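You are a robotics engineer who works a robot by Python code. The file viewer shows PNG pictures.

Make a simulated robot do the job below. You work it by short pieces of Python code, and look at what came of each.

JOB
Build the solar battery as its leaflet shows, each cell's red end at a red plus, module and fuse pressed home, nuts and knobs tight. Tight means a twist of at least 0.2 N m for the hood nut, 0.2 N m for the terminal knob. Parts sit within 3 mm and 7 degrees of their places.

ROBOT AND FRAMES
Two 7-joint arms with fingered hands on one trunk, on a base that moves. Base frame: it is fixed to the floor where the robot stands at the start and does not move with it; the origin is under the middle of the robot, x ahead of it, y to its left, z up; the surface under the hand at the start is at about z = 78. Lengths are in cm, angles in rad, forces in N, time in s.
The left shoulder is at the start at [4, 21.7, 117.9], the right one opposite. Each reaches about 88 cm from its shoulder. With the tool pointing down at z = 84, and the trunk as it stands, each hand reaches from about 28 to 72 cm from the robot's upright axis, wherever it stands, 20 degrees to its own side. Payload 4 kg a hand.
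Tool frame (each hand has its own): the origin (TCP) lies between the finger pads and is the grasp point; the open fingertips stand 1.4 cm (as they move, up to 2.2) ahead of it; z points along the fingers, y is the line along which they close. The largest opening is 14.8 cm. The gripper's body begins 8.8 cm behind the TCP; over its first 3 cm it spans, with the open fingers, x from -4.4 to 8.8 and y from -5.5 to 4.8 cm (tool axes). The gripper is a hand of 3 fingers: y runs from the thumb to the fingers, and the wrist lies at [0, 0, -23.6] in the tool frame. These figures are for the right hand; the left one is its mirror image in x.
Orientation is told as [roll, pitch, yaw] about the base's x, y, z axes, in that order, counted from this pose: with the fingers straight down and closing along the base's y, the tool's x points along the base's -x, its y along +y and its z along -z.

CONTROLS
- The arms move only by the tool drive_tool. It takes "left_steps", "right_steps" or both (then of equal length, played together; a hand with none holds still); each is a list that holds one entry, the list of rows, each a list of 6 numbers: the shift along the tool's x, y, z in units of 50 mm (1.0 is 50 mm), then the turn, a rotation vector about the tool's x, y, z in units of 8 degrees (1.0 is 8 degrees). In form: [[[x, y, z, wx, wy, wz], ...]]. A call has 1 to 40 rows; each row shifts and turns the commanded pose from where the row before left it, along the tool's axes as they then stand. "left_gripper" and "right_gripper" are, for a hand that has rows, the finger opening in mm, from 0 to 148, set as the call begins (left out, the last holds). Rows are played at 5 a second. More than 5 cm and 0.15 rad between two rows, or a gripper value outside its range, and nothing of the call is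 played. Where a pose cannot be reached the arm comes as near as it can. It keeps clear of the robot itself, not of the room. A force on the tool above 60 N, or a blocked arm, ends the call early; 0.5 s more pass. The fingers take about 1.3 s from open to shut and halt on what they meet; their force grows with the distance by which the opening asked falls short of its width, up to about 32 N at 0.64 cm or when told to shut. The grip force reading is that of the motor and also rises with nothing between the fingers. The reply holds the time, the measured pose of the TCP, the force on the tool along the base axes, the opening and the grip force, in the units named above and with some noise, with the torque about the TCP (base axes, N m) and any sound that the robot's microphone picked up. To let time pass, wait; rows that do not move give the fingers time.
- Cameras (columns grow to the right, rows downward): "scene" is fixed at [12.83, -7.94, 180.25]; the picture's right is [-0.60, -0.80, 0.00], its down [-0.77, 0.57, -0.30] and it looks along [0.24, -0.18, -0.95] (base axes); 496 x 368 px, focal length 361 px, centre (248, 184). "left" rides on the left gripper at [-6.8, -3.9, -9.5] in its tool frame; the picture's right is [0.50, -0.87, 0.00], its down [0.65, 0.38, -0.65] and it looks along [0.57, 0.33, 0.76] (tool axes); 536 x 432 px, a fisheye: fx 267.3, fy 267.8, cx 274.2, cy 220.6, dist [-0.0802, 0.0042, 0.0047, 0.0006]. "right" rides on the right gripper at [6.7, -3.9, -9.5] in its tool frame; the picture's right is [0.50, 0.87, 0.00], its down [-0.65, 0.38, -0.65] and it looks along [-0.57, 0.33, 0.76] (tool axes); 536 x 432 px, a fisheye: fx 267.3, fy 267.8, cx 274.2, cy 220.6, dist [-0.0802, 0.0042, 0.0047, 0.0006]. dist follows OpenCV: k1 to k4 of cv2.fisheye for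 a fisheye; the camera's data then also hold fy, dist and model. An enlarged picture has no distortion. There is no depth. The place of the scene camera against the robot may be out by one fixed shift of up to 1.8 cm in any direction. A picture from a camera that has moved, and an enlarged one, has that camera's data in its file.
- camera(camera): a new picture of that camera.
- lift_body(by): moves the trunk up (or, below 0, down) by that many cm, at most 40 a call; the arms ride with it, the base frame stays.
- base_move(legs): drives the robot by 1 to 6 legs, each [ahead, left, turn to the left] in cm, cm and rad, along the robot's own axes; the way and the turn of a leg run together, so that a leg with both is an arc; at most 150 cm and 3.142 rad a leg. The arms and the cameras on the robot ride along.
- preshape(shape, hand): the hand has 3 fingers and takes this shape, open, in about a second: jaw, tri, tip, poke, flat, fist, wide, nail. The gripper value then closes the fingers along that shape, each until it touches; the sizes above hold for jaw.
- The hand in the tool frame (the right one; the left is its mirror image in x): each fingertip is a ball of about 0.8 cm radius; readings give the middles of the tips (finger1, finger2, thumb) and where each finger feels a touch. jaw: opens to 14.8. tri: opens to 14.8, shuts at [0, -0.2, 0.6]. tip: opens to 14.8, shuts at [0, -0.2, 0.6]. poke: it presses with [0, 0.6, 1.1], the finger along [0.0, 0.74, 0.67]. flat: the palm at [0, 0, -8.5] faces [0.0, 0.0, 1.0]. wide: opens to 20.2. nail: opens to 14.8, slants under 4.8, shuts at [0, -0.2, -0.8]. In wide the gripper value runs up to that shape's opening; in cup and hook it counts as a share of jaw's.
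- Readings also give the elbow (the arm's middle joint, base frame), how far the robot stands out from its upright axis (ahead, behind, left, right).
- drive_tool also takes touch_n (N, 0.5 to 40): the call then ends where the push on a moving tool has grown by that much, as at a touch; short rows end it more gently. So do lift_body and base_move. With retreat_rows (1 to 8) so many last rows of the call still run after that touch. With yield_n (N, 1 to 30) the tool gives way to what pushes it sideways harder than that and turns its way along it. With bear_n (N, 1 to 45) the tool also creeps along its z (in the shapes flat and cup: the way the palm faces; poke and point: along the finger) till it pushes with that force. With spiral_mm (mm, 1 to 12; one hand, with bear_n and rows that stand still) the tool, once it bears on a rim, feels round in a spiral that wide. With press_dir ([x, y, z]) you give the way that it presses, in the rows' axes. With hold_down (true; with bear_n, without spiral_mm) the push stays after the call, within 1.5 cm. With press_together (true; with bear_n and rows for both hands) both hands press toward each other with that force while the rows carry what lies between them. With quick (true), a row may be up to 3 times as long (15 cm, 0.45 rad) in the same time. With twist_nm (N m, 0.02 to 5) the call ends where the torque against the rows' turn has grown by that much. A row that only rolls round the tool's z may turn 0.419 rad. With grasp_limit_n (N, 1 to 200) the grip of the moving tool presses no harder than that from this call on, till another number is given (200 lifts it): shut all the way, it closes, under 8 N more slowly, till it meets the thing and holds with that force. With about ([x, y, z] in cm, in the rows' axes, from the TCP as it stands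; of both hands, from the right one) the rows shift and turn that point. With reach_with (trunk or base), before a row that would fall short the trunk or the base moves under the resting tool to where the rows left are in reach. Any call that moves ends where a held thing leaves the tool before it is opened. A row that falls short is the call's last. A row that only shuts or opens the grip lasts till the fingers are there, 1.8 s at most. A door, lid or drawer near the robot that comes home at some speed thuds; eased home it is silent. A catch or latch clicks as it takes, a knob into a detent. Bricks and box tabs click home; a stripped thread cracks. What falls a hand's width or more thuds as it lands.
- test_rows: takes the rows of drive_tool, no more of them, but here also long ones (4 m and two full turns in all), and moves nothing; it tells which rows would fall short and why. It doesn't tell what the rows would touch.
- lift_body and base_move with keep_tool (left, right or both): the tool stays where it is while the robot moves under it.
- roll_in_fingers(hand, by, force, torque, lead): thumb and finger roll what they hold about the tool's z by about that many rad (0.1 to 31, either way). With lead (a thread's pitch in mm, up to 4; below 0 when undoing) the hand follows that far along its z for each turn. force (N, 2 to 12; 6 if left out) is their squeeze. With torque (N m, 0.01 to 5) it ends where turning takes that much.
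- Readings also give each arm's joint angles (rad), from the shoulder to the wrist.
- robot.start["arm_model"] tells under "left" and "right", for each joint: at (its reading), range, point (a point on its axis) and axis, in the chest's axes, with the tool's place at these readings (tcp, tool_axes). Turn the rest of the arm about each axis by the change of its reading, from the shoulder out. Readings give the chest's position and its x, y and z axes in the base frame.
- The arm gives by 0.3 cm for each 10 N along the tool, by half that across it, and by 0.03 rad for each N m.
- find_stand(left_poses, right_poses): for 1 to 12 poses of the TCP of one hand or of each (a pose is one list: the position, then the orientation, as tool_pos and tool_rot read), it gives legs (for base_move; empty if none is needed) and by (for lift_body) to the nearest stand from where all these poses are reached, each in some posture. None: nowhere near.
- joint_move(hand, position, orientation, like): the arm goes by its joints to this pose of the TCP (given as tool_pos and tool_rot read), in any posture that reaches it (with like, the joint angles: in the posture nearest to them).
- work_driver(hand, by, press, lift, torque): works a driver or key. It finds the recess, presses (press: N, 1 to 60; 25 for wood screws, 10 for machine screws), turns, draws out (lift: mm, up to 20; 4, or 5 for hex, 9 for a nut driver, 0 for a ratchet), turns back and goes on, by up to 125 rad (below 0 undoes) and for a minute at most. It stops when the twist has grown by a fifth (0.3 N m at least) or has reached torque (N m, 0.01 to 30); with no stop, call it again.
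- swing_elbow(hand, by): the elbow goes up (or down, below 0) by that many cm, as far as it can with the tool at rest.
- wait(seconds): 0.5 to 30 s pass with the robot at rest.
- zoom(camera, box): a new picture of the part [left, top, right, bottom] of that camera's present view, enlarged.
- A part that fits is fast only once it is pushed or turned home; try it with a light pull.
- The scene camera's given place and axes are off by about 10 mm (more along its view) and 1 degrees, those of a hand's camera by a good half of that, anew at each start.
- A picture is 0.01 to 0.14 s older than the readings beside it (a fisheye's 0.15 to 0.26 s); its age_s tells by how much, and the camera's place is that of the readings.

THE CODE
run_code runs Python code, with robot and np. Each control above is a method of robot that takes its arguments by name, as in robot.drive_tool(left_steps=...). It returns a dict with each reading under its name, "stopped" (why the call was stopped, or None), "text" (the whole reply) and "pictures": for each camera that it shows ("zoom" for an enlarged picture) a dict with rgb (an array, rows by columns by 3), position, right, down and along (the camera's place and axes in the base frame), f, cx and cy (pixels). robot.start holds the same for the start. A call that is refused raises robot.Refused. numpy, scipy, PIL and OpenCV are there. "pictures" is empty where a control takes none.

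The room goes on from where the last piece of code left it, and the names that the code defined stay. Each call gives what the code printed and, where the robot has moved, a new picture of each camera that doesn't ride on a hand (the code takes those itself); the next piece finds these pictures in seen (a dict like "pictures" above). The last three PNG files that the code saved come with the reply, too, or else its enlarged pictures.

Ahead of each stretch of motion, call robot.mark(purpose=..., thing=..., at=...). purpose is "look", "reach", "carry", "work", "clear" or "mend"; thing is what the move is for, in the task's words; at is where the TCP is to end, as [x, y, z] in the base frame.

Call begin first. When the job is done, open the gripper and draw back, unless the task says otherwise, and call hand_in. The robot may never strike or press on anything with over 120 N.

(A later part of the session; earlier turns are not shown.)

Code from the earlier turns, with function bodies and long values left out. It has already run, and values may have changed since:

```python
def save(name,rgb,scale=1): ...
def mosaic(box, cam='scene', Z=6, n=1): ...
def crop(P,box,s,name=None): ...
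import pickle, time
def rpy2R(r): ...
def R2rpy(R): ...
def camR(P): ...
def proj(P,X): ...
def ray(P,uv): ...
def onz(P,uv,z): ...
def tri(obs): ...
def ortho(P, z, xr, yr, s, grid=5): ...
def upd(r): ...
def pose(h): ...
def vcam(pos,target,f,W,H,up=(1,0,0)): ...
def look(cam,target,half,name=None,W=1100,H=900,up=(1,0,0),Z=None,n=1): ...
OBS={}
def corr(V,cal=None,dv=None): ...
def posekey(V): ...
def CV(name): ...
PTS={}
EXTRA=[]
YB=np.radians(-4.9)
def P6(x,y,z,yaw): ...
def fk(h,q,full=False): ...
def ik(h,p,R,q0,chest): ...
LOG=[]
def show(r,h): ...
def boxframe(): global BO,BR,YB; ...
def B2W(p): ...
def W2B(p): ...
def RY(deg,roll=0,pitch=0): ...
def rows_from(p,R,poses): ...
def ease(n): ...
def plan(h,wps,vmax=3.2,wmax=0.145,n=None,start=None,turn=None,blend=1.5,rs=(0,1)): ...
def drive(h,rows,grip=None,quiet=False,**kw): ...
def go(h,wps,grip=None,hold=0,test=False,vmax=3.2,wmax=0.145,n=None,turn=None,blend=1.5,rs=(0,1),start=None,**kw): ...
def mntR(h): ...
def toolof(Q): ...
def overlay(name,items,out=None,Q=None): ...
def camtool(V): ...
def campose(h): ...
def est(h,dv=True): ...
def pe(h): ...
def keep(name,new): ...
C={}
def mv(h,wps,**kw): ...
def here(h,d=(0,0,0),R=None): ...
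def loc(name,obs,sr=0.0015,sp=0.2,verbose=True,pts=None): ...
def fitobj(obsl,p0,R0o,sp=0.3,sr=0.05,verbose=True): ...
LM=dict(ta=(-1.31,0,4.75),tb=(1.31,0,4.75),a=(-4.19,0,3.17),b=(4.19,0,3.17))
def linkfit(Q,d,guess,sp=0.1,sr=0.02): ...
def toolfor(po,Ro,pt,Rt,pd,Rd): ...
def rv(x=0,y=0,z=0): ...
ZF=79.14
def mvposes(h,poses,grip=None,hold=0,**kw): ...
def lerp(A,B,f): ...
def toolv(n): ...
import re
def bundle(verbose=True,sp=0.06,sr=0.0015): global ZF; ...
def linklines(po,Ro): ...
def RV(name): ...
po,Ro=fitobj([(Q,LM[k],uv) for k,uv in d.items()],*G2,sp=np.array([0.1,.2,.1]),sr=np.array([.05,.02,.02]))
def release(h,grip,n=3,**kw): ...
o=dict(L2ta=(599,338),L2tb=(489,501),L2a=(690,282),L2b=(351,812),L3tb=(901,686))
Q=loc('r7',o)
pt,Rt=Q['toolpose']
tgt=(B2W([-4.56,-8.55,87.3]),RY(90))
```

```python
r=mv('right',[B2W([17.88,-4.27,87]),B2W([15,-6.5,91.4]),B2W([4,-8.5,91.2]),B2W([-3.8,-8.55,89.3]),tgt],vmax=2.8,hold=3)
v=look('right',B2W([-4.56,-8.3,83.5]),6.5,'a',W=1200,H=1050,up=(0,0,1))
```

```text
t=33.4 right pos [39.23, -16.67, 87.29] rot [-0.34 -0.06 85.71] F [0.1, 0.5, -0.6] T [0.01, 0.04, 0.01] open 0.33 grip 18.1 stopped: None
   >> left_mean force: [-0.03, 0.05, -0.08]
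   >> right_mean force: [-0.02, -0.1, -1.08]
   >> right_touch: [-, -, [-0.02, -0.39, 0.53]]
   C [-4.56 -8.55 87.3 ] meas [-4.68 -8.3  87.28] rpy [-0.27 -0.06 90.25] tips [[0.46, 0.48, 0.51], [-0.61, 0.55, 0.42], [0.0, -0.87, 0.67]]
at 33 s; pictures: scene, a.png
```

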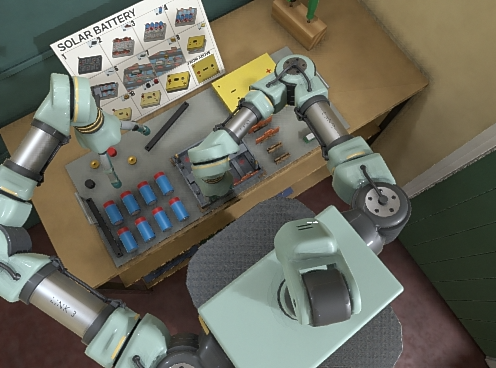

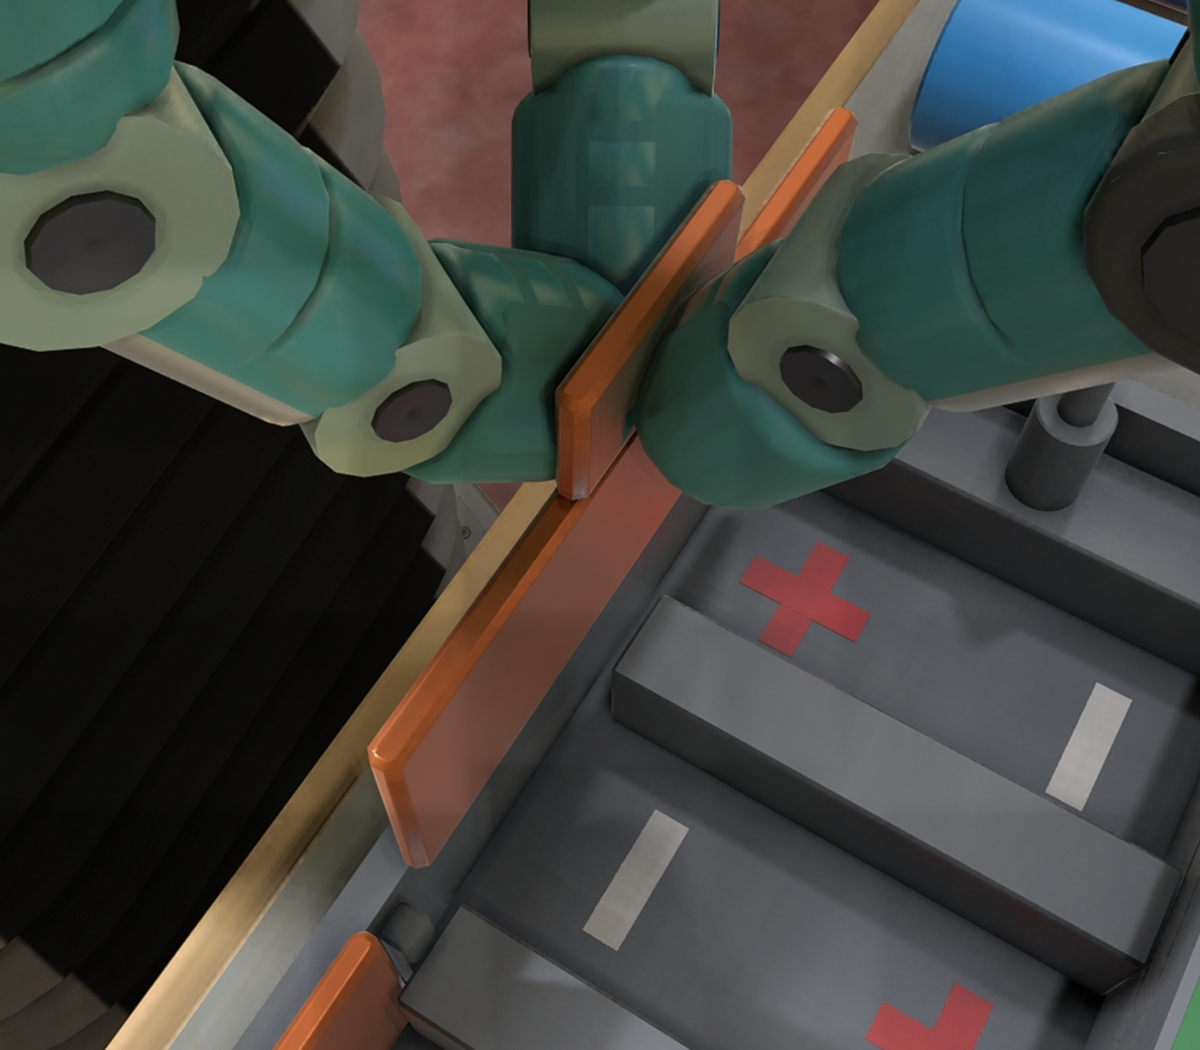

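```python
keep('a','r8')
o=dict(N1p=(805,600),N2m=(636,879),N1m=(1089,746),rN1l=(666,596),rN1r=(613,669));OBS['r8']=o
Q=loc('r8',o);pt,Rt=Q['toolpose']
LM['ta']=(-1.3,0,4.75);LM['tb']=(1.3,0,4.75)
po,Ro=linkfit(Q,dict(ta=(726,187),tb=(574,392),a=(843,113),b=(380,757),bb=(417,863)),(0,-0.25,4.6),sp=0.15,sr=0.03)
for k in('ab','bb','a','b'): print(k,W2B(po+Ro@np.array(LM[k])))
print(W2B(onz(Q,[(404,900),(377,930),(437,928),(411,957)],81.62)),W2B(onz(Q,[(367,940)],82.62)))
```

```text
Traceback (most recent call last):
  File "code37", line 4, in <module>
    Q=loc('r8',o);pt,Rt=Q['toolpose']
  File "code22", line 5, in loc
    X=np.array([pts[k] if k in pts else PTS[k] for k in ks]);uv=np.array([obs[k] for k in ks],float)
                                        ~~~^^^
KeyError: 'N1m'
at 33 s; pictures: none, as the robot has not moved
```

```python
def addmarks():
    for i,u in enumerate((-6.84,-2.28,2.28,6.84),1):
        for row,s in(('F',1),('N',-1)):
            outer='p' if i%2 else 'm';inner='m' if i%2 else 'p'
            for nm,v_ in((outer,6.75),(inner,2.59)):
                PTS.setdefault('%s%d%s'%(row,i,nm),B2W([u,s*v_,ZF+0.01]))
addmarks()
Q=loc('r8',o);pt,Rt=Q['toolpose']
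LM['ta']=(-1.3,0,4.75);LM['tb']=(1.3,0,4.75)
po,Ro=linkfit(Q,dict(ta=(726,187),tb=(574,392),a=(843,113),b=(380,757),bb=(417,863)),(0,-0.25,4.6),sp=0.15,sr=0.03)
for k in('ab','bb','a','b'): print(k,W2B(po+Ro@np.array(LM[k])))
print(W2B(onz(Q,[(404,900),(377,930),(437,928),(411,957)],81.62)),W2B(onz(Q,[(367,940)],82.62)))
```

```text
loc r8 d [-0.245  0.054  0.081] [0.023 0.002 0.017] res {'N1p': [0.5, -1.9], 'N2m': [1.1, -2.3], 'N1m': [0.7, 0.4], 'rN1l': [-4.3, 1.0], 'rN1r': [0.2, 2.8]} 
  tool box [-4.67 -8.52 87.36] rpy [-0.18 -0.07 90.26]
fit res [ 1.3 -2.  -3.   1.9 -0.1  0.9  1.8 -0.9 -0.4  0.2] sd [0.018 0.018 0.025 0.202 0.276 0.155]
link foot [-4.59 -8.28 82.97] rot [-1.81 -0.52  0.11] in tool [ 0.08 -0.23  4.39]
ab [-8.781 -8.285 82.971]
bb [-0.401 -8.267 83.046]
a [-8.809 -8.186 86.099]
b [-0.43  -8.169 86.175]
[[-0.246 -8.536 81.62 ]
 [ 0.169 -8.599 81.62 ]
 [-0.183 -8.057 81.62 ]
 [ 0.214 -8.121 81.62 ]] [[ 0.424 -8.361 82.62 ]]
at 33 s; pictures: none, as the robot has not moved
```

```python
def linkstage(u,v_,Rd,z1=82.1,z2=81.25):
    A_=(po,Ro);G1=(B2W([u,v_,z1]),Rd);G2=(B2W([u,v_,z2]),Rd)
    poses=[toolfor(po,Ro,pt,Rt,*g) for g in(lerp(A_,G1,.6),G1,lerp(G1,G2,.25),lerp(G1,G2,.65),G2)]
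    C['right']=(pt,Rt)
    mvposes('right',poses,hold=3,touch_n=3);return G2
G2=linkstage(-4.56,-8.33,rv(0.1,-0.6,0.15))
v=look('right',B2W([-4.56,-8.3,82.5]),6.5,'a',W=1100,H=950,up=(0,0,1))
```

```text
t=34.9 right pos [38.75, -16.76, 86.02] rot [-1.89  0.   85.71] F [0.0, 0.7, 1.0] T [0.01, -0.04, 0.01] open 0.33 grip 17.7 stopped: stopped in row 5 (right hand): the force on the tool changed by as much as was asked; the commanded pose now lies on the row's line, as far along as the tool got
   >> right_touch: [-, -, [0.01, -0.39, 0.48]]
   C [-4.62 -8.85 86.2 ] meas [-4.62 -8.85 86.2 ] rpy [-1.88 -0.01 90.25] tips [[0.55, 0.41, 0.52], [-0.61, 0.55, 0.42], [0.0, -0.87, 0.67]]
at 35 s; pictures: scene, a.png
```

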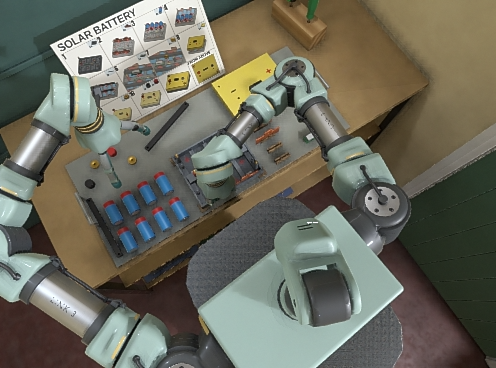

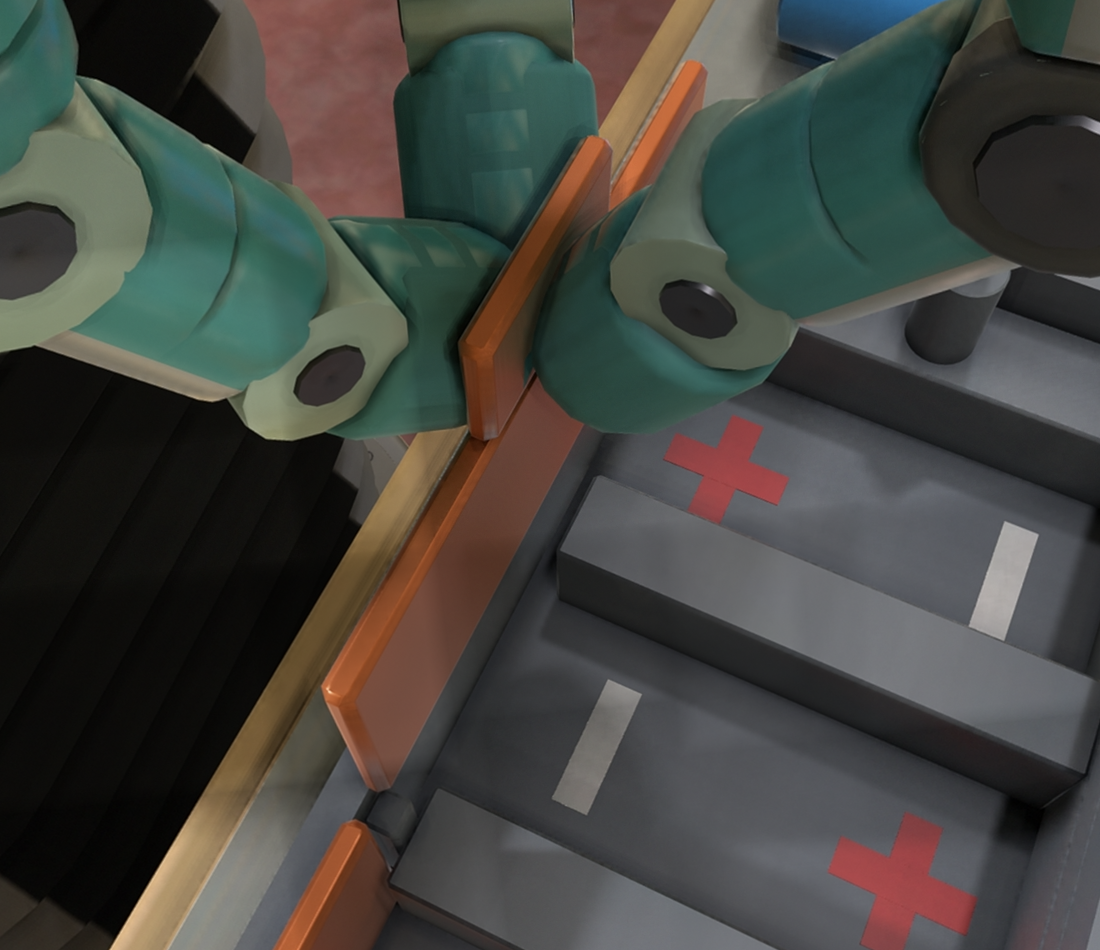

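```python
keep('a','r9')
o=dict(N1p=(727,469),N2m=(597,747),N1m=(1004,580),N2p=(903,881),rN1l=(595,476),rN1r=(559,549));OBS['r9']=o
Q=loc('r9',o);pt,Rt=Q['toolpose']
po,Ro=linkfit(Q,dict(ta=(597,143),tb=(478,344),a=(694,65),b=(335,693),bb=(379,787)),(0.08,-0.23,4.39),sp=0.15,sr=0.03)
for k in('ab','bb','a','b'): print(k,W2B(po+Ro@np.array(LM[k])))
for t_ in LOG[-7:]:
    g=lambda k:np.array(eval(re.search(r'^'+k+r': (.*)$',t_,re.M).group(1)))
    q=g('right_joint angles');p_,R_=fk('right',q);Rc=g('chest axes').T
    pw=np.array([4.97,-12.86,117.75])+Rc@p_
    print(W2B(pw),W2B(g('right_tool_pos')),g('chest position'),g('left_tool_pos'),g('chest axes')[2],q)
```

```text
loc r9 d [-0.037 -0.2    0.058] [ 0.003  0.008 -0.01 ] res {'N1p': [-0.6, -1.3], 'N2m': [0.5, -4.4], 'N1m': [-0.1, -0.4], 'N2p': [-0.3, 3.2], 'rN1l': [1.3, 0.5], 'rN1r': [-0.8, 2.1]} 
  tool box [-4.4  -8.88 86.34] rpy [-1.85 -0.03 90.23]
fit res [ 0.5 -2.3 -2.4  1.1  0.4  1.1  2.3 -0.  -0.9 -0.2] sd [0.02  0.019 0.027 0.212 0.296 0.17 ]
link foot [-4.31 -8.5  81.98] rot [-0.3  -0.64  0.18] in tool [ 0.09 -0.24  4.37]
ab [-8.503 -8.515 81.971]
bb [-0.124 -8.489 82.065]
a [-8.538 -8.499 85.101]
b [-0.159 -8.473 85.195]
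[ 4.413 -9.095 86.004] [ 4.361 -8.566 85.6  ] [  5.03 -12.82 117.74] [ 57.26  -1.38 102.82] [0.005 0.    1.   ] [ 1.407  0.44  -1.731  2.267 -2.531  2.166  1.194]
[ 4.513 -9.095 84.016] [ 4.436 -8.62  83.58 ] [  5.18 -12.78 117.59] [ 57.26  -1.44 102.71] [0.005 0.    1.   ] [ 1.37   0.442 -1.761  2.246 -2.569  2.136  1.197]
[ 4.55  -9.132 84.102] [ 4.497 -8.505 83.67 ] [  5.16 -12.82 117.59] [ 57.26  -1.48 102.72] [0.004 0.    1.   ] [ 1.372  0.442 -1.761  2.248 -2.567  2.138  1.197]
[17.934 -4.709 83.755] [18.001 -4.353 83.29 ] [  5.   -12.86 117.51] [ 57.39  -1.51 102.84] [ 0.004 -0.001  1.   ] [ 1.278  1.045 -1.599  2.239 -2.402  1.73   0.771]
[17.672 -4.778 83.647] [17.742 -4.253 83.22 ] [  5.02 -12.86 117.51] [ 57.42  -1.51 102.83] [ 0.005 -0.001  1.   ] [ 1.276  1.038 -1.6    2.239 -2.403  1.73   0.771]
[-4.657 -8.975 87.525] [-4.784 -8.36  87.29 ] [  5.09 -12.8  117.74] [ 57.35  -1.45 102.83] [0.005 0.    1.   ] [ 1.342  0.36  -1.562  2.201 -2.461  2.009  1.246]
[-4.542 -9.295 86.543] [-4.656 -8.831 86.02 ] [  5.09 -12.79 117.74] [ 57.37  -1.44 102.81] [0.005 0.    1.   ] [ 1.33   0.356 -1.593  2.225 -2.513  2.005  1.279]
at 35 s; pictures: none, as the robot has not moved
```

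```python
C['right']=(pt,Rt)
poses=[here('right',d_) for d_ in((-0.1,0.08,0.15),(-0.22,0.2,0.12),(-0.22,0.2,0.1),(-0.22,0.2,-0.2))]
r=mvposes('right',poses,hold=3,touch_n=3)
v=look('right',B2W([-4.56,-8.3,82.5]),6.5,'a',W=1100,H=950,up=(0,0,1))
```

```text
t=36.4 right pos [39.11, -16.35, 85.86] rot [-1.89  0.   85.71] F [-0.3, 0.9, -1.1] T [0.02, 0.0, -0.01] open 0.33 grip 17.9 stopped: None
   >> left_mean force: [0.0, -0.24, 0.05]
   >> right_mean force: [-0.07, 0.14, -0.85]
   >> right_touch: [-, -, [0.04, -0.35, 0.45]]
   C [-4.62 -8.68 86.14] meas [-4.98 -8.52 85.93] rpy [-1.82 -0.   90.23] tips [[0.55, 0.41, 0.52], [-0.61, 0.55, 0.42], [0.0, -0.87, 0.67]]
at 36 s; pictures: scene, a.png
```

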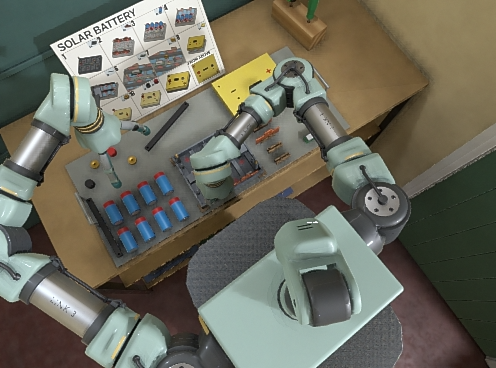

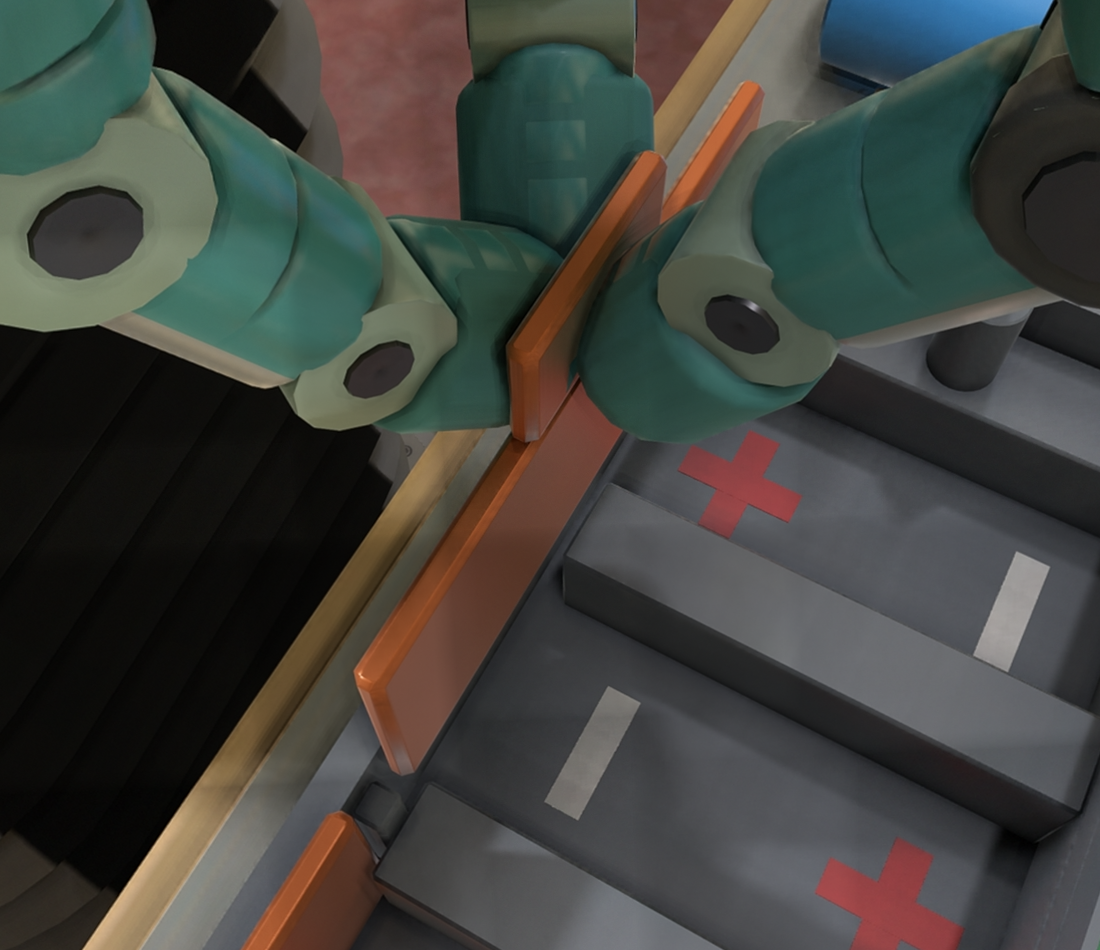

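```python
keep('a','r10')
o=dict(N1p=(740,484),N2m=(593,753),N1m=(1012,611),N2p=(889,908),rN1l=(609,483),rN1r=(564,556));OBS['r10']=o
Q=loc('r10',o);pt,Rt=Q['toolpose']
po,Ro=linkfit(Q,dict(ta=(651,157),tb=(524,348),a=(749,86),b=(369,678),bb=(403,771)),(0.08,-0.23,4.39),sp=0.15,sr=0.03)
for k in('ab','bb','a','b'): print(k,W2B(po+Ro@np.array(LM[k])))
print(W2B(onz(Q,[(378,782),(355,809),(404,799),(385,826)],81.62)))
def fkb(h='right',t_=None):
    t_=t_ or LOG[-1];g=lambda k:np.array(eval(re.search(r'^'+k+r': (.*)$',t_,re.M).group(1)))
    q=g(h+'_joint angles');p_,R_=fk(h,q);Rc=g('chest axes').T
    return W2B(g('chest position')+Rc@p_),W2B(g(h+'_tool_pos')),q
for t_ in LOG[-3:]: print(*fkb('right',t_))
```

```text
loc r10 d [-0.137 -0.216  0.151] [-0.001  0.006  0.004] res {'N1p': [-0.1, -1.1], 'N2m': [0.4, -4.1], 'N1m': [-0.3, -0.0], 'N2p': [0.8, 2.4], 'rN1l': [-1.7, 1.5], 'rN1r': [0.5, 0.5]} 
  tool box [-4.71 -8.64 86.11] rpy [-1.74 -0.   90.21]
fit res [ 0.6 -1.3 -1.3  0.6  0.1  0.8  0.9  0.1 -0.3 -0.2] sd [0.019 0.019 0.026 0.209 0.281 0.159]
link foot [-4.63 -8.3  81.71] rot [-0.68 -0.66  0.41] in tool [ 0.08 -0.21  4.41]
ab [-8.823 -8.332 81.701]
bb [-0.444 -8.271 81.798]
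a [-8.86  -8.295 84.831]
b [-0.481 -8.234 84.928]
[[-0.231 -8.492 81.62 ]
 [ 0.152 -8.554 81.62 ]
 [-0.21  -8.13  81.62 ]
 [ 0.149 -8.156 81.62 ]]
[-4.727 -8.86  87.515] [-4.784 -8.36  87.29 ] [ 1.342  0.36  -1.562  2.201 -2.461  2.009  1.246]
[-4.621 -9.181 86.533] [-4.656 -8.831 86.02 ] [ 1.33   0.356 -1.593  2.225 -2.513  2.005  1.279]
[-4.946 -8.964 86.238] [-5.093 -8.505 85.86 ] [ 1.326  0.349 -1.597  2.21  -2.517  1.998  1.274]
at 36 s; pictures: none, as the robot has not moved
```

```python
C['right']=(pt,Rt)
poses=[here('right',(0.06,-0.03,z_)) for z_ in(0,-0.15,-0.45,-0.9,-1.4,-1.85,-2.15,-2.32)]
r=mvposes('right',poses,hold=2,touch_n=3)
v=look('right',B2W([-4.56,-8.3,82]),6.5,'a',W=900,H=750,up=(0,0,1))
```

```text
t=38.6 right pos [39.02, -16.46, 83.67] rot [-1.89  0.   85.71] F [1.3, -1.1, 1.4] T [0.02, -0.05, -0.01] open 0.33 grip 17.9 stopped: None
   >> left_mean force: [-0.42, -0.19, -0.36]
   >> right_mean force: [-0.18, -0.47, 0.49]
   >> right_touch: [-, -, [-0.01, -0.47, 0.53]]
   C [-4.65 -8.67 83.79] meas [-4.98 -8.59 83.61] rpy [-1.82 -0.04 90.24] tips [[0.55, 0.41, 0.52], [-0.61, 0.55, 0.42], [0.0, -0.87, 0.67]]
at 39 s; pictures: scene, a.png
```

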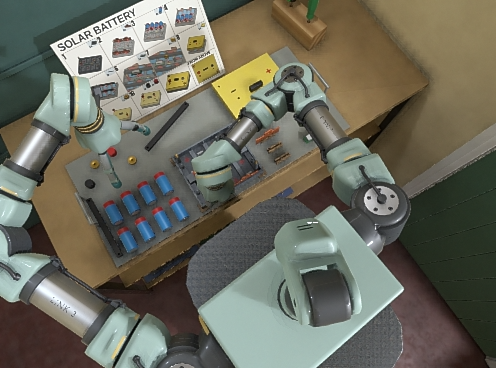

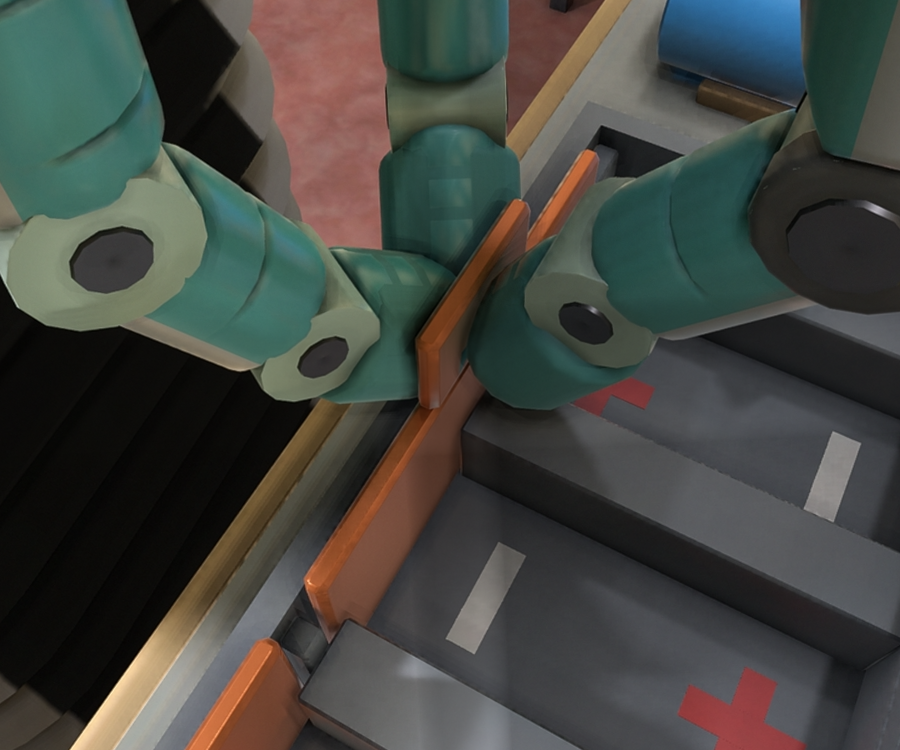

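```python
for nm,a,b in(('far4',(752,278),(283,317)),('near4',(716,654),(293,707)),('near3',(496,665),(35,725))):
    X,e=tri([(CV('l0'),a),(CV('l1'),b)]);print(nm,W2B(X),e)
zc=80.62
print('red ends l0',W2B(onz(CV('l0'),[(254,256),(517,267),(752,278),(249,678),(496,665),(716,654)],zc)))
print('grey ends',W2B(onz(CV('s1c'),[(369,839),(569,846),(771,853),(977,861),(336,1168),(542,1177),(751,1185),(963,1194)],zc)))
print('bar holes',W2B(onz(CV('s1c'),[(250,487),(196,1120),(1046,317)],80.05)))
X,e=tri([(CV('s1c'),(1046,317)),(CV('r1'),(256,37)),(CV('r0'),(186,83))]);print('far bar left hole',W2B(X),e)
X,e=tri([(CV('s1c'),(835,348)),(CV('r1'),(100,113))]);print('nut',W2B(X),e)
X,e=tri([(CV('s1c'),(141,707)),(CV('lb'),(123,322))]);print('handle end',W2B(X),e)
X,e=tri([(CV('s1c'),(196,1120)),(CV('lb'),(219,529))]);print('bar near hole',W2B(X),e)
X,e=tri([(CV('s1c'),(250,487)),(CV('lb'),(190,30))]);print('bar far hole',W2B(X),e)
```

```text
far4 [-16.374   6.747  80.671] [0.0304891501419957, 0.030489150141996983]
near4 [-16.398  -2.411  80.617] [0.006792804659001718, 0.006792804659006253]
near3 [-21.865  -2.433  80.573] [0.0006802572002653522, 0.0006802572002780557]
red ends l0 [[-27.255   6.684  80.62 ]
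 [-21.822   6.712  80.62 ]
 [-16.337   6.714  80.62 ]
 [-27.366  -2.428  80.62 ]
 [-21.876  -2.415  80.62 ]
 [-16.396  -2.417  80.62 ]]
grey ends [[-32.757   0.069  80.62 ]
 [-27.303   0.058  80.62 ]
 [-21.864   0.049  80.62 ]
 [-16.388   0.016  80.62 ]
 [-32.758  -9.092  80.62 ]
 [-27.309  -9.092  80.62 ]
 [-21.854  -9.062  80.62 ]
 [-16.391  -9.056  80.62 ]]
bar holes [[-37.28   10.689  80.05 ]
 [-36.764  -7.799  80.05 ]
 [-15.114  16.466  80.05 ]]
far bar left hole [-15.123  16.431  80.071] [0.02395131065045333, 0.022496478823907925, 0.010750190222799421]
nut [-20.969  15.229  80.311] [0.0211513685146004, 0.021151368514597528]
handle end [-38.367   1.966  85.09 ] [0.05500429239739035, 0.055004292397403]
bar near hole [-36.774  -7.836  80.194] [0.04257628180685895, 0.04257628180685274]
bar far hole [-37.273  10.64   80.162] [0.018751102572467357, 0.018751102572473574]
at 39 s; pictures: none, as the robot has not moved
```

```python
def mv2(spec,hold=3,test=False,**kw):
    """spec: hand -> dict(wps=..., grip=..., plan args)"""
    rows={}
    for h,s in spec.items():
        a={k:v for k,v in s.items() if k not in('wps','grip')};rows[h]=plan(h,s['wps'],start=C[h],**a)
    n=max(len(r) for r in rows.values())
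    for h,s in spec.items():
        if len(rows[h])<n:
            a={k:v for k,v in s.items() if k not in('wps','grip','n')};rows[h]=plan(h,s['wps'],start=C[h],n=n,**a)
    a={h+'_steps':[rows[h]+[[0]*6]*hold] for h in spec}
    if test: print(n,robot.test_rows(**a)['text']);return
    for h,s in spec.items():
        if s.get('grip') is not None: a[h+'_gripper']=float(s['grip'])
    r=upd(robot.drive_tool(**a,**kw));LOG.append(r['text'])
    for h,s in spec.items():
        show(r,h);e=est(h,dv=False);C[h]=e if r['stopped'] else (np.array(s['wps'][-1][0],float),s['wps'][-1][1])
        print('   C',np.round(W2B(C[h][0]),2),'meas',np.round(W2B(e[0]),2),'rpy',np.round(np.degrees(R2rpy(e[1])-[0,0,YB]),2),'tips',r[h+'_fingertips'],'q',r[h+'_joint angles'])
    known=set(robot.start.keys())
    for l in r['text'].split('\n'):
        if l.split(':')[0] not in known and l.strip() and 'joints allow' not in l and not l.startswith('stopped'): print('   >>',l)
    return r
C['left']=toolv('l1')
robot.mark(purpose='clear',thing='second link plate',at=B2W([-4.6,-8.6,89]).tolist())
release('right',20,n=2)
tR=(B2W([17.88,0.36,87.5]),RY(270));tL=(B2W([-33.4,-5.75,90]),RY(0))
spec={'right':dict(wps=[B2W([-4.6,-8.6,88.5]),B2W([0,-7,91]),B2W([16,-0.5,90.5]),tR],turn=np.pi,rs=(0.1,0.97)),'left':dict(wps=[tL],grip=50)}
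mv2(spec,test=True)
```

```text
t=40.0 right pos [39.0, -16.46, 83.62] rot [-1.89  0.   85.71] F [0.2, 0.5, 1.2] T [0.0, 0.02, 0.0] open 1.93 grip 0.0 stopped: None
   >> left_mean force: [0.28, -0.1, -0.13]
   >> right_mean force: [-0.41, -0.2, 0.92]
   >> right_touch: [[1.6, 0.5, 1.45], -, -]
   C [-4.65 -8.67 83.79] meas [-4.88 -8.56 83.63] rpy [-1.83  0.01 90.29] tips [[1.66, 0.83, 0.55], [-1.5, 0.87, 0.63], [0.0, -1.8, 0.6]]
26 every row is in reach
left fingertips at the last pose, as now bent (base frame): [[51.4, 15.3, 89.6], [37.3, 16.4, 89.7], [43.4, 3.6, 89.6]]
right fingertips at the last pose, as now bent (base frame): [[47.2, -38.2, 86.8], [46.9, -41.3, 86.8], [44.4, -39.6, 86.7]]
at 40 s; pictures: scene
```

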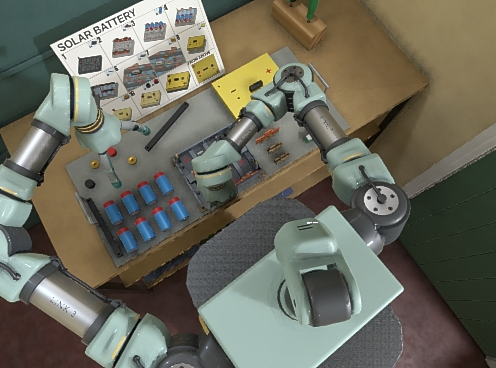

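```python
tR=(B2W([17.88,0.34,83.8]),RY(270))
spec={'right':dict(wps=[B2W([-4.6,-8.6,88.5]),B2W([0,-7,91]),B2W([15,-0.5,90.5]),B2W([17.88,0.34,87.3]),tR],turn=np.pi,rs=(0.1,0.88)),'left':dict(wps=[tL],grip=50)}
robot.mark(purpose='reach',thing='third link plate',at=tR[0].tolist())
r=mv2(spec)
v=look('right',B2W([17.8,0.1,83]),6,'a',W=1100,H=900,up=(0,0,1))
v=look('left',B2W([-26,-3,82]),12,'l2',W=1300,H=1000,up=(0,0,1))
```

```text
t=46.9 right pos [46.27, -39.7, 83.74] rot [  0.23   0.11 -94.71] F [0.2, 0.4, 0.1] T [0.0, 0.01, 0.03] open 1.92 grip 0.0 stopped: None
   C [17.88  0.34 83.8 ] meas [17.55  0.44 83.84] rpy [  0.22   0.12 -90.11] tips [[1.66, 0.83, 0.55], [-1.5, 0.87, 0.63], [0.0, -1.8, 0.6]] q [1.723, 0.906, -2.143, 2.068, -2.091, 1.328, -2.258]
t=46.9 left pos [43.95, 11.71, 90.15] rot [-0.11  0.17 -4.35] F [-0.1, 0.2, 0.3] T [0.0, 0.02, -0.02] open 5.04 grip 0.1 stopped: None
   C [-33.4   -5.75  90.  ] meas [-33.37  -5.88  90.21] rpy [-0.15  0.18  0.24] tips [[-2.87, 1.57, 0.47], [2.75, 1.62, 0.52], [-0.04, -3.26, 0.58]] q [1.527, 0.953, -1.651, 2.196, -2.22, 1.798, -0.965]
   >> left_mean force: [0.12, 0.1, 0.07]
   >> right_mean force: [0.1, -0.25, -0.05]
at 47 s; pictures: scene, a.png, l2.png
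```

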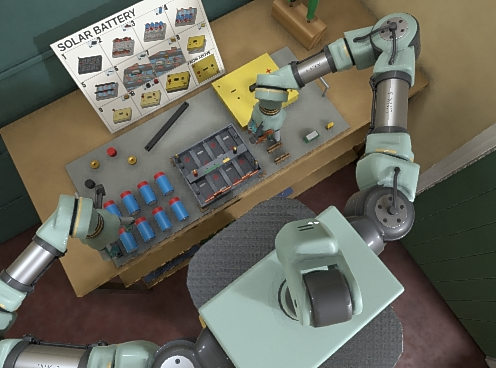

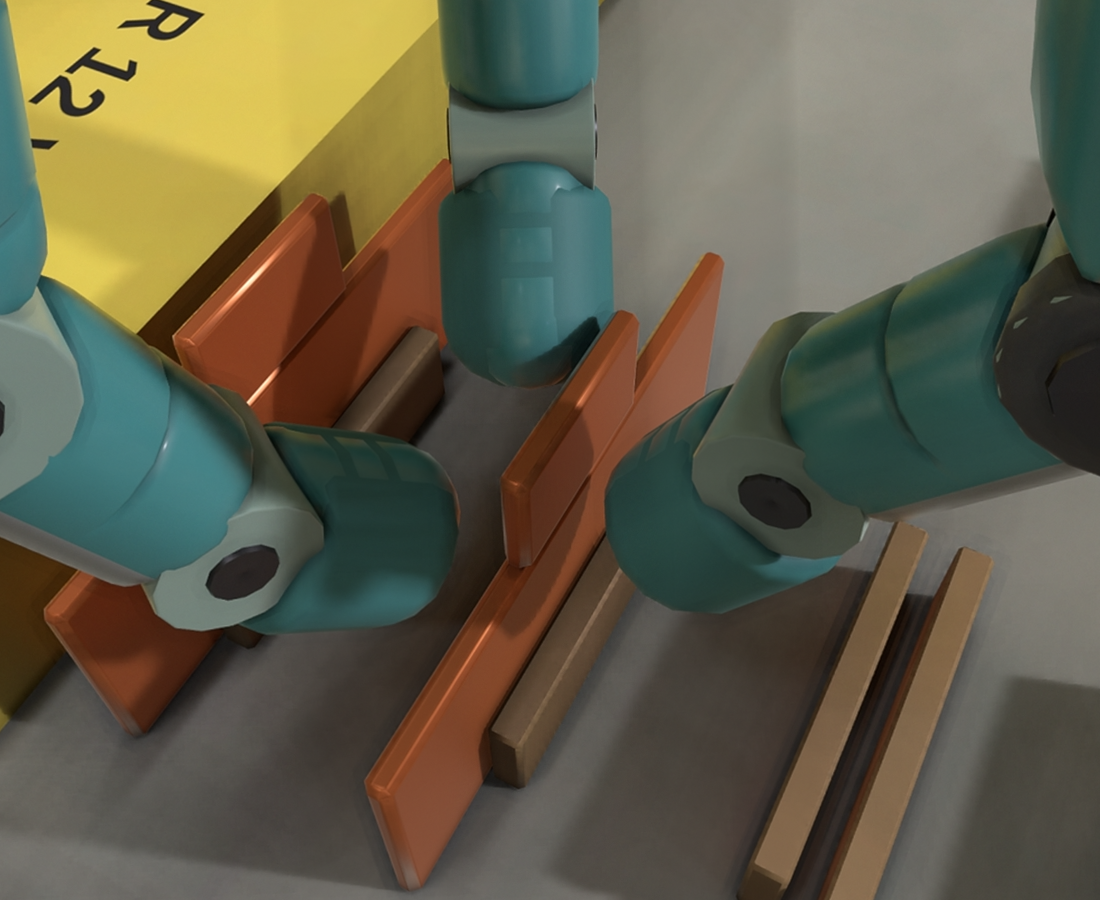

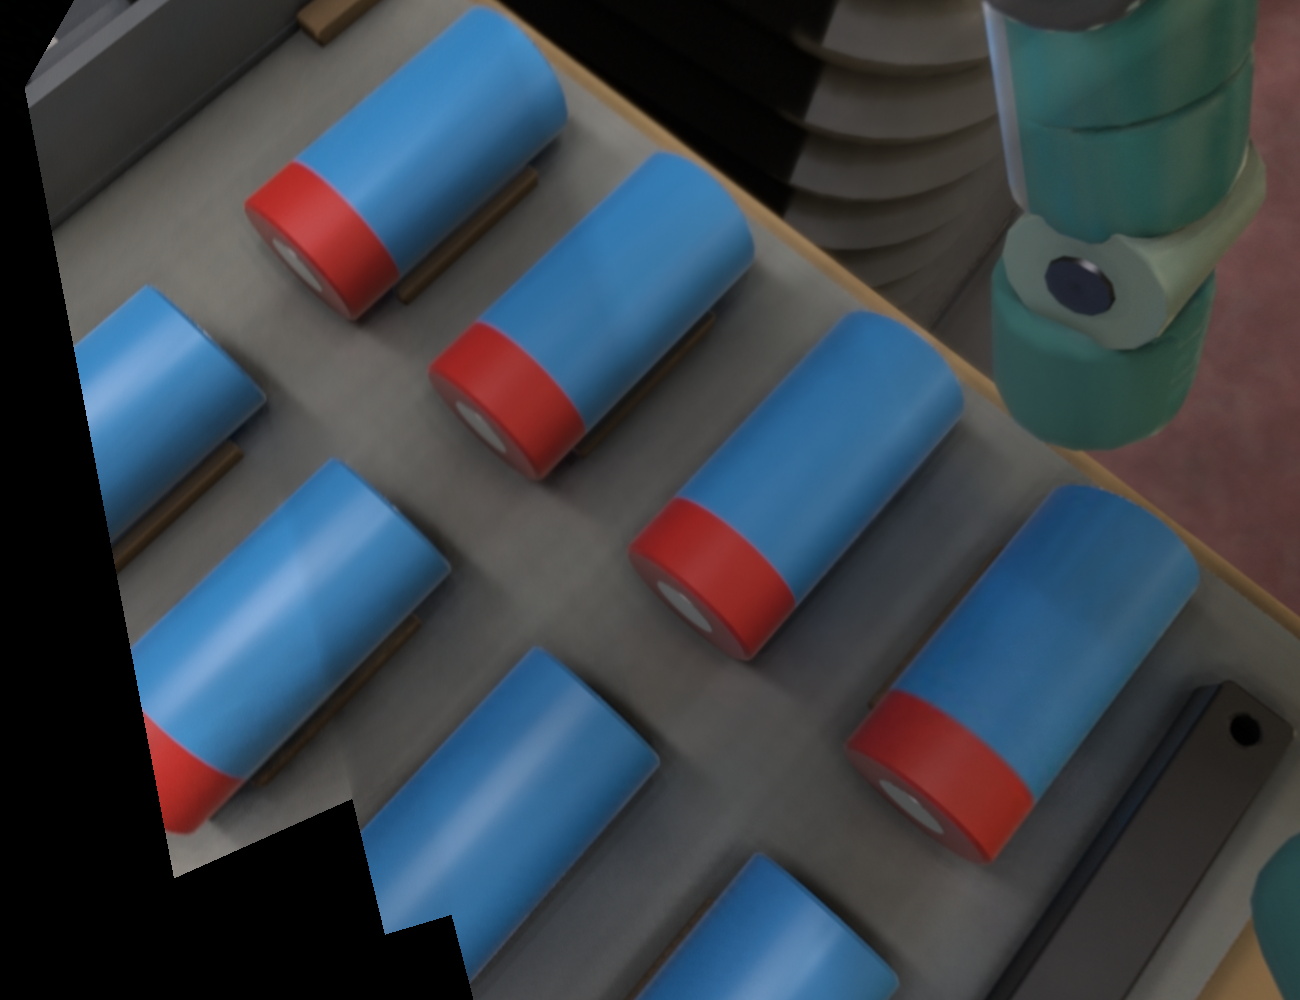

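```python
keep('a','r11')
o=dict(L3tb=(624,317),L3ta=(516,481),L3b=(711,257),L3a=(379,786),L4tb=(313,200),L4ta=(185,340),L4a=(56,612));OBS['r11']=o
OBS['l2']=dict(cn4=(297,264),cn3=(481,425),cn2=(684,606),cn1=(911,806),barN=(1245,729))
OBS['l0'].update(cn4=(716,654),cn3=(496,665),cn2=(249,678),cf4=(752,278))
OBS['l1'].update(cn4=(293,707),cn3=(35,725),cf4=(283,317))
OBS['lb']=dict(cn1=(320,413),cn2=(464,419),cn3=(603,426),cn4=(737,431),barN=(219,529),barF=(190,30))
OBS['s1c']=dict(barN=(196,1120),barF=(250,487),nutA=(835,348),bar2L=(1046,317))
OBS['r1'].update(nutA=(100,113),bar2L=(256,37));OBS['r0'].update(bar2L=(186,83))
t=time.time();bundle(sp=0.1);print(time.time()-t)
Q=loc('r11',o);pt,Rt=Q['toolpose']
print(W2B(PTS['L3ta']),W2B(PTS['L3tb']),W2B(PTS['L4ta']),W2B(PTS['L4tb']))
for k in('cn1','cn2','cn3','cn4','cf4','barN','barF','iNR','iFL','rF1l'):print(k,W2B(PTS[k]))
print(W2B(toolv('l2')[0]))
```

```text
r0 rms px 0.92 [('rN1r', [-4.8, -0.2])]
r0b rms px 1.13 [('modNR', [0.5, 6.1])]
r7 rms px 2.54 [('L2ta', [4.1, -1.2]), ('L3tb', [-4.5, -1.3])]
scene [-0.567  1.538  2.343] [-0.055  0.443 -0.448] sd [0.186 0.202 0.333] [0.094 0.088 0.161]
left [-0.073 -0.253  0.102] [-0.051  0.635  0.006] sd [0.139 0.138 0.227] [0.111 0.136 0.17 ]
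right [ 0.067 -0.061 -0.272] [-0.07   0.839 -0.527] sd [0.052 0.049 0.219] [0.074 0.076 0.165]
['l2'] [ 0.009  0.099 -0.085] [ 0.013 -0.003  0.006]
['l0', 'lb'] [0.043 0.008 0.066] [ 0.009  0.021 -0.017]
['l1'] [-0.04  -0.136  0.009] [-0.019  0.001  0.009]
['r0', 'r0b'] [ 0.035 -0.018  0.006] [-0.016 -0.051  0.019]
['r1', 'r1b'] [-0.021 -0.069 -0.094] [0.039 0.085 0.007]
['r2a', 'r2'] [ 0.09  -0.02  -0.256] [-0.185 -0.074  0.065]
['r3'] [-0.074  0.036  0.182] [ 0.096  0.006 -0.116]
['r5'] [ 0.061  0.079 -0.1  ] [-0.017  0.001 -0.01 ]
['r4'] [ 0.007 -0.016  0.179] [-0.019 -0.01   0.108]
['r6'] [-0.057 -0.041 -0.077] [0.002 0.022 0.093]
['r9'] [ 0.06  -0.089 -0.031] [-0.     0.005 -0.02 ]
['r10'] [-0.04  -0.099  0.046] [-0.008 -0.003 -0.003]
['r8'] [-0.139  0.134  0.054] [0.025 0.001 0.03 ]
['r11'] [0.029 0.078 0.057] [ 0.005  0.003 -0.054]
['r7'] [0.038 0.044 0.098] [ 0.03  -0.005 -0.057]
box [ 47.228 -22.068   0.   ] -4.748132292059063
floor 79.37 half length 10.549 wall top 81.95
15.61601185798645
loc r11 d [0.033 0.081 0.061] [ 0.006  0.    -0.04 ] res {'L3tb': [-1.9, -0.9], 'L3ta': [-1.4, 1.4], 'L3b': [1.5, 0.4], 'L3a': [-0.2, -0.6], 'L4tb': [3.3, 0.1], 'L4ta': [-0.9, -0.4], 'L4a': [-0.6, 0.1]} 
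  tool box [17.47  0.46 83.94] rpy [  0.21   0.14 -89.89]
[16.645  0.108 83.737] [19.271  0.165 83.674] [16.621  4.312 83.756] [19.297  4.399 83.646]
cn1 [-32.928  -2.385  80.763]
cn2 [-27.474  -2.401  80.624]
cn3 [-21.938  -2.451  80.483]
cn4 [-16.456  -2.423  80.525]
cf4 [-16.439   6.774  80.597]
barN [-36.925  -7.873  80.107]
barF [-37.424  10.677  80.096]
iNR [10.081 -8.602 81.95 ]
iFL [-10.115   8.587  81.969]
rF1l [-5.215  8.142 80.966]
[-33.385  -6.027  90.154]
at 47 s; pictures: none, as the robot has not moved
```

```python
EXTRA.append(lambda X:np.array([np.linalg.norm(X('cNR')-X('cNL'))-21.01,np.linalg.norm(X('cFR')-X('cFL'))-21.01,(X('cNR')[2]+X('cFL')[2])/2-82.0])/0.005)
for k in[k for k in PTS if re.match(r'[FN][1-4][pm]$',k)]:
    if sum(k in o_ for o_ in OBS.values())<2: del PTS[k]
bundle(sp=0.1,verbose=False);addmarks()
Q=loc('r11',o);pt,Rt=Q['toolpose'];C['right']=(pt,Rt)
c=W2B((PTS['L3ta']+PTS['L3tb'])/2);print(c)
r=mv('right',[(B2W([c[0]-0.05,c[1]+0.25,W2B(pt)[2]-0.1]),RY(270))],n=2,hold=3,grip=0,grasp_limit_n=18)
tgt=(B2W([-4.56,8.55,87.2]),RY(270))
robot.mark(purpose='carry',thing='third link plate',at=B2W([-4.56,8.6,84]).tolist())
r=mv('right',[B2W([c[0],c[1]+0.25,88.5]),B2W([14,5.5,90.6]),B2W([6,8.8,90.3]),B2W([-3,8.7,89.3]),tgt],vmax=2.8,hold=3)
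v=look('right',B2W([-4.56,8.3,83.5]),6.5,'a',W=1200,H=1050,up=(0,0,1))
```

```text
box [ 47.194 -22.107   0.   ] -4.74141685595702
floor 79.43 half length 10.505 wall top 82.0
loc r11 d [0.011 0.097 0.084] [ 0.006  0.    -0.04 ] res {'L3tb': [-1.8, -0.9], 'L3ta': [-1.3, 1.4], 'L3b': [1.5, 0.4], 'L3a': [-0.1, -0.5], 'L4tb': [3.2, 0.1], 'L4ta': [-0.9, -0.4], 'L4a': [-0.7, 0.1]} 
  tool box [17.42  0.47 83.96] rpy [  0.21   0.14 -89.9 ]
[17.88   0.137 83.745]
t=49.2 right pos [46.0, -40.01, 83.57] rot [ -0.23  -0.29 -94.6 ] F [-0.3, -0.7, 0.1] T [-0.01, 0.02, 0.01] open 0.1 grip 18.4 stopped: None
   >> left_mean force: [0.24, 0.02, -0.05]
   >> right_mean force: [-0.59, 0.1, 0.1]
   >> right_touch: [[0.22, 0.2, 0.48], [-0.37, 0.11, 0.43], [0.03, -0.36, 0.52]]
   C [17.83  0.39 83.86] meas [17.92  0.38 83.52] rpy [ -0.21  -0.3  -89.87] tips [[0.45, 0.54, 0.48], [-0.62, 0.46, 0.54], [0.03, -0.91, 0.61]]
t=53.8 right pos [56.01, -18.43, 86.69] rot [  0.06  -0.06 -94.77] F [0.2, -0.8, -1.1] T [0.04, -0.02, -0.02] open 0.09 grip 18.1 stopped: None
   >> left_mean force: [0.12, 0.27, -0.21]
   >> right_mean force: [-0.07, -0.14, -1.06]
   >> right_touch: [[0.2, 0.03, 0.59], [-0.37, 0.02, 0.59], [0.01, -0.53, 0.62]]
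   C [-4.56  8.55 87.2 ] meas [-4.33  8.44 86.75] rpy [ -0.05  -0.09 -89.96] tips [[0.57, 0.43, 0.51], [-0.62, 0.35, 0.47], [0.03, -0.91, 0.61]]
at 54 s; pictures: scene, a.png
```

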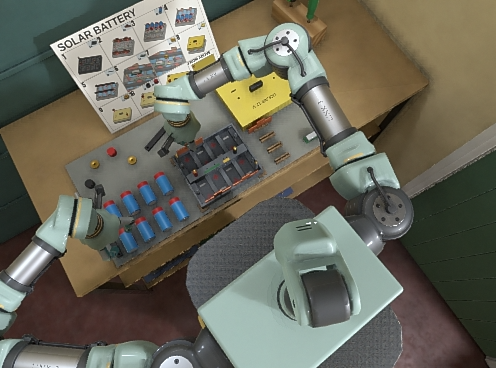

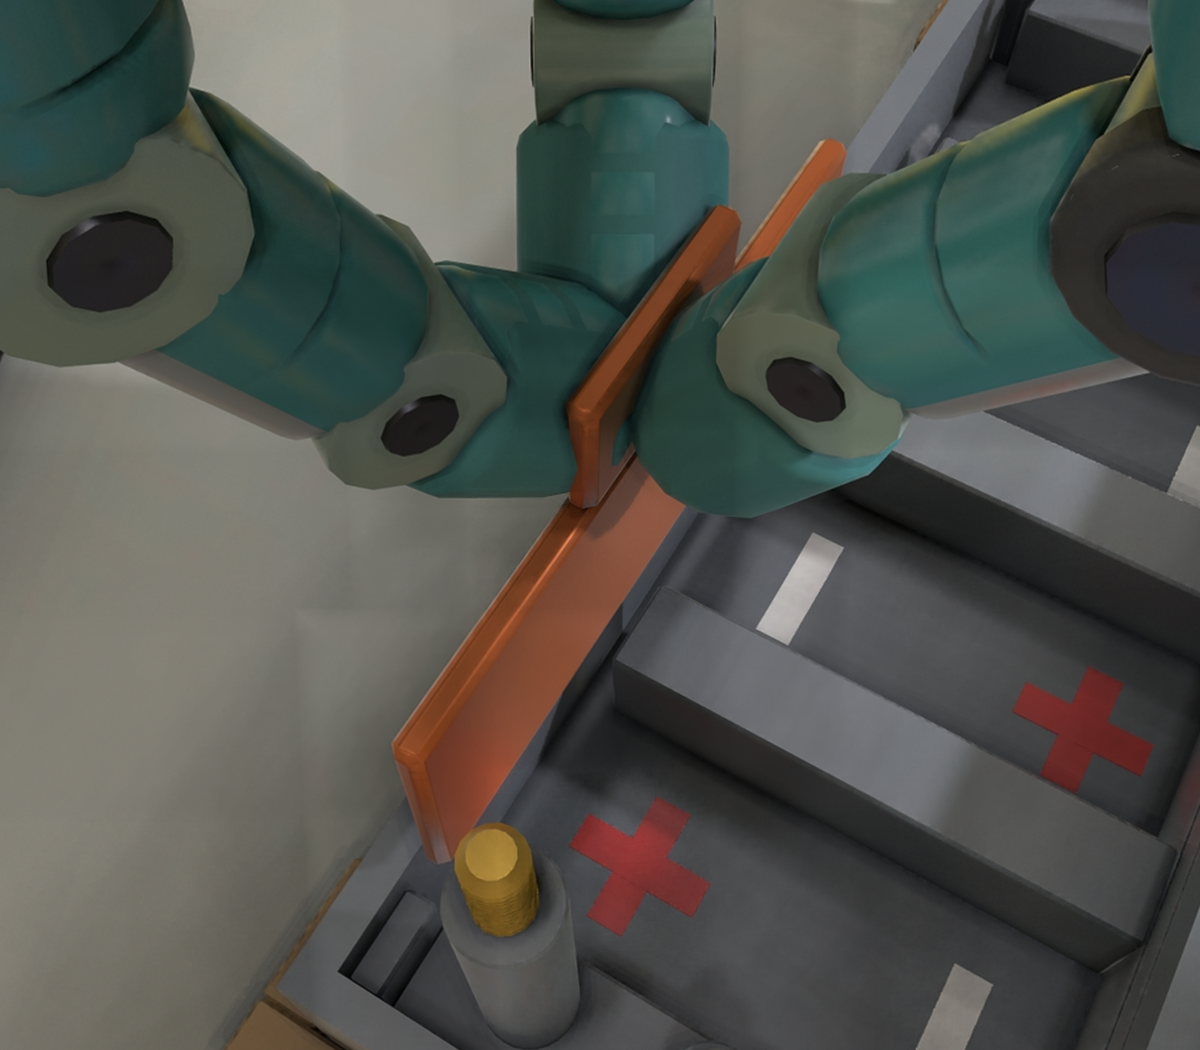

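```python
keep('a','r12')
o=dict(F1p=(640,867),F2m=(800,589),F2p=(1083,730),gFL=(491,855),iFL=(337,971),rF1r=(666,587),rF1l=(614,657))
Q=loc('r12',o);pt,Rt=Q['toolpose']
po,Ro=linkfit(Q,dict(tb=(725,213),ta=(584,408),b=(831,145),a=(406,749),ab=(440,860)),(0,-0.3,4.7),sp=0.15,sr=0.03)
for k in('ab','bb','a','b'): print(k,W2B(po+Ro@np.array(LM[k])))
print(W2B(onz(Q,[(408,893),(433,908)],81.62)))
```

```text
loc r12 d [0.099 0.09  0.085] [-0.039 -0.021  0.062] res {'F1p': [-0.9, -2.3], 'F2m': [1.1, -1.1], 'F2p': [-0.1, -0.6], 'gFL': [1.1, 1.2], 'iFL': [1.5, 2.8], 'rF1r': [-2.1, -2.0], 'rF1l': [-0.5, 4.0]} 
  tool box [-4.4   8.52 86.87] rpy [ -0.14  -0.15 -89.83]
fit res [ 0.  -1.1 -1.9 -0.8  0.7  1.6  2.   2.  -0.6 -1.3] sd [0.019 0.021 0.028 0.219 0.284 0.166]
link foot [-4.41  8.25 82.24] rot [0.9  1.16 0.14] in tool [ 0.02 -0.27  4.63]
ab [-8.599  8.235 82.365]
bb [-0.221  8.257 82.195]
a [-8.536  8.186 85.494]
b [-0.158  8.208 85.324]
[[-8.953  8.509 81.62 ]
 [-8.949  8.182 81.62 ]]
at 54 s; pictures: none, as the robot has not moved
```

```python
C['right']=(pt,Rt)
poses=[here('right',d_) for d_ in((-0.13,0.05,0),(-0.13,0.05,-0.1),(-0.13,0.05,-0.3),(-0.13,0.05,-0.48))]
r=mvposes('right',poses,hold=3,touch_n=3)
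v=look('right',B2W([-4.56,8.3,83.5]),6.5,'a',W=1200,H=1050,up=(0,0,1))
```

```text
t=55.4 right pos [56.09, -18.49, 86.47] rot [ -0.06  -0.06 -94.77] F [-0.8, 0.8, -1.0] T [0.0, -0.01, -0.01] open 0.13 grip 17.6 stopped: None
   >> left_mean force: [-0.02, 0.08, -0.24]
   >> right_mean force: [-0.17, 0.05, -0.95]
   >> right_touch: [-, -, [0.02, -0.38, 0.56]]
   C [-4.53  8.57 86.39] meas [-4.34  8.57 86.47] rpy [ -0.1   -0.09 -89.98] tips [[0.52, 0.46, 0.46], [-0.6, 0.54, 0.48], [0.03, -0.91, 0.61]]
at 55 s; pictures: scene, a.png
```

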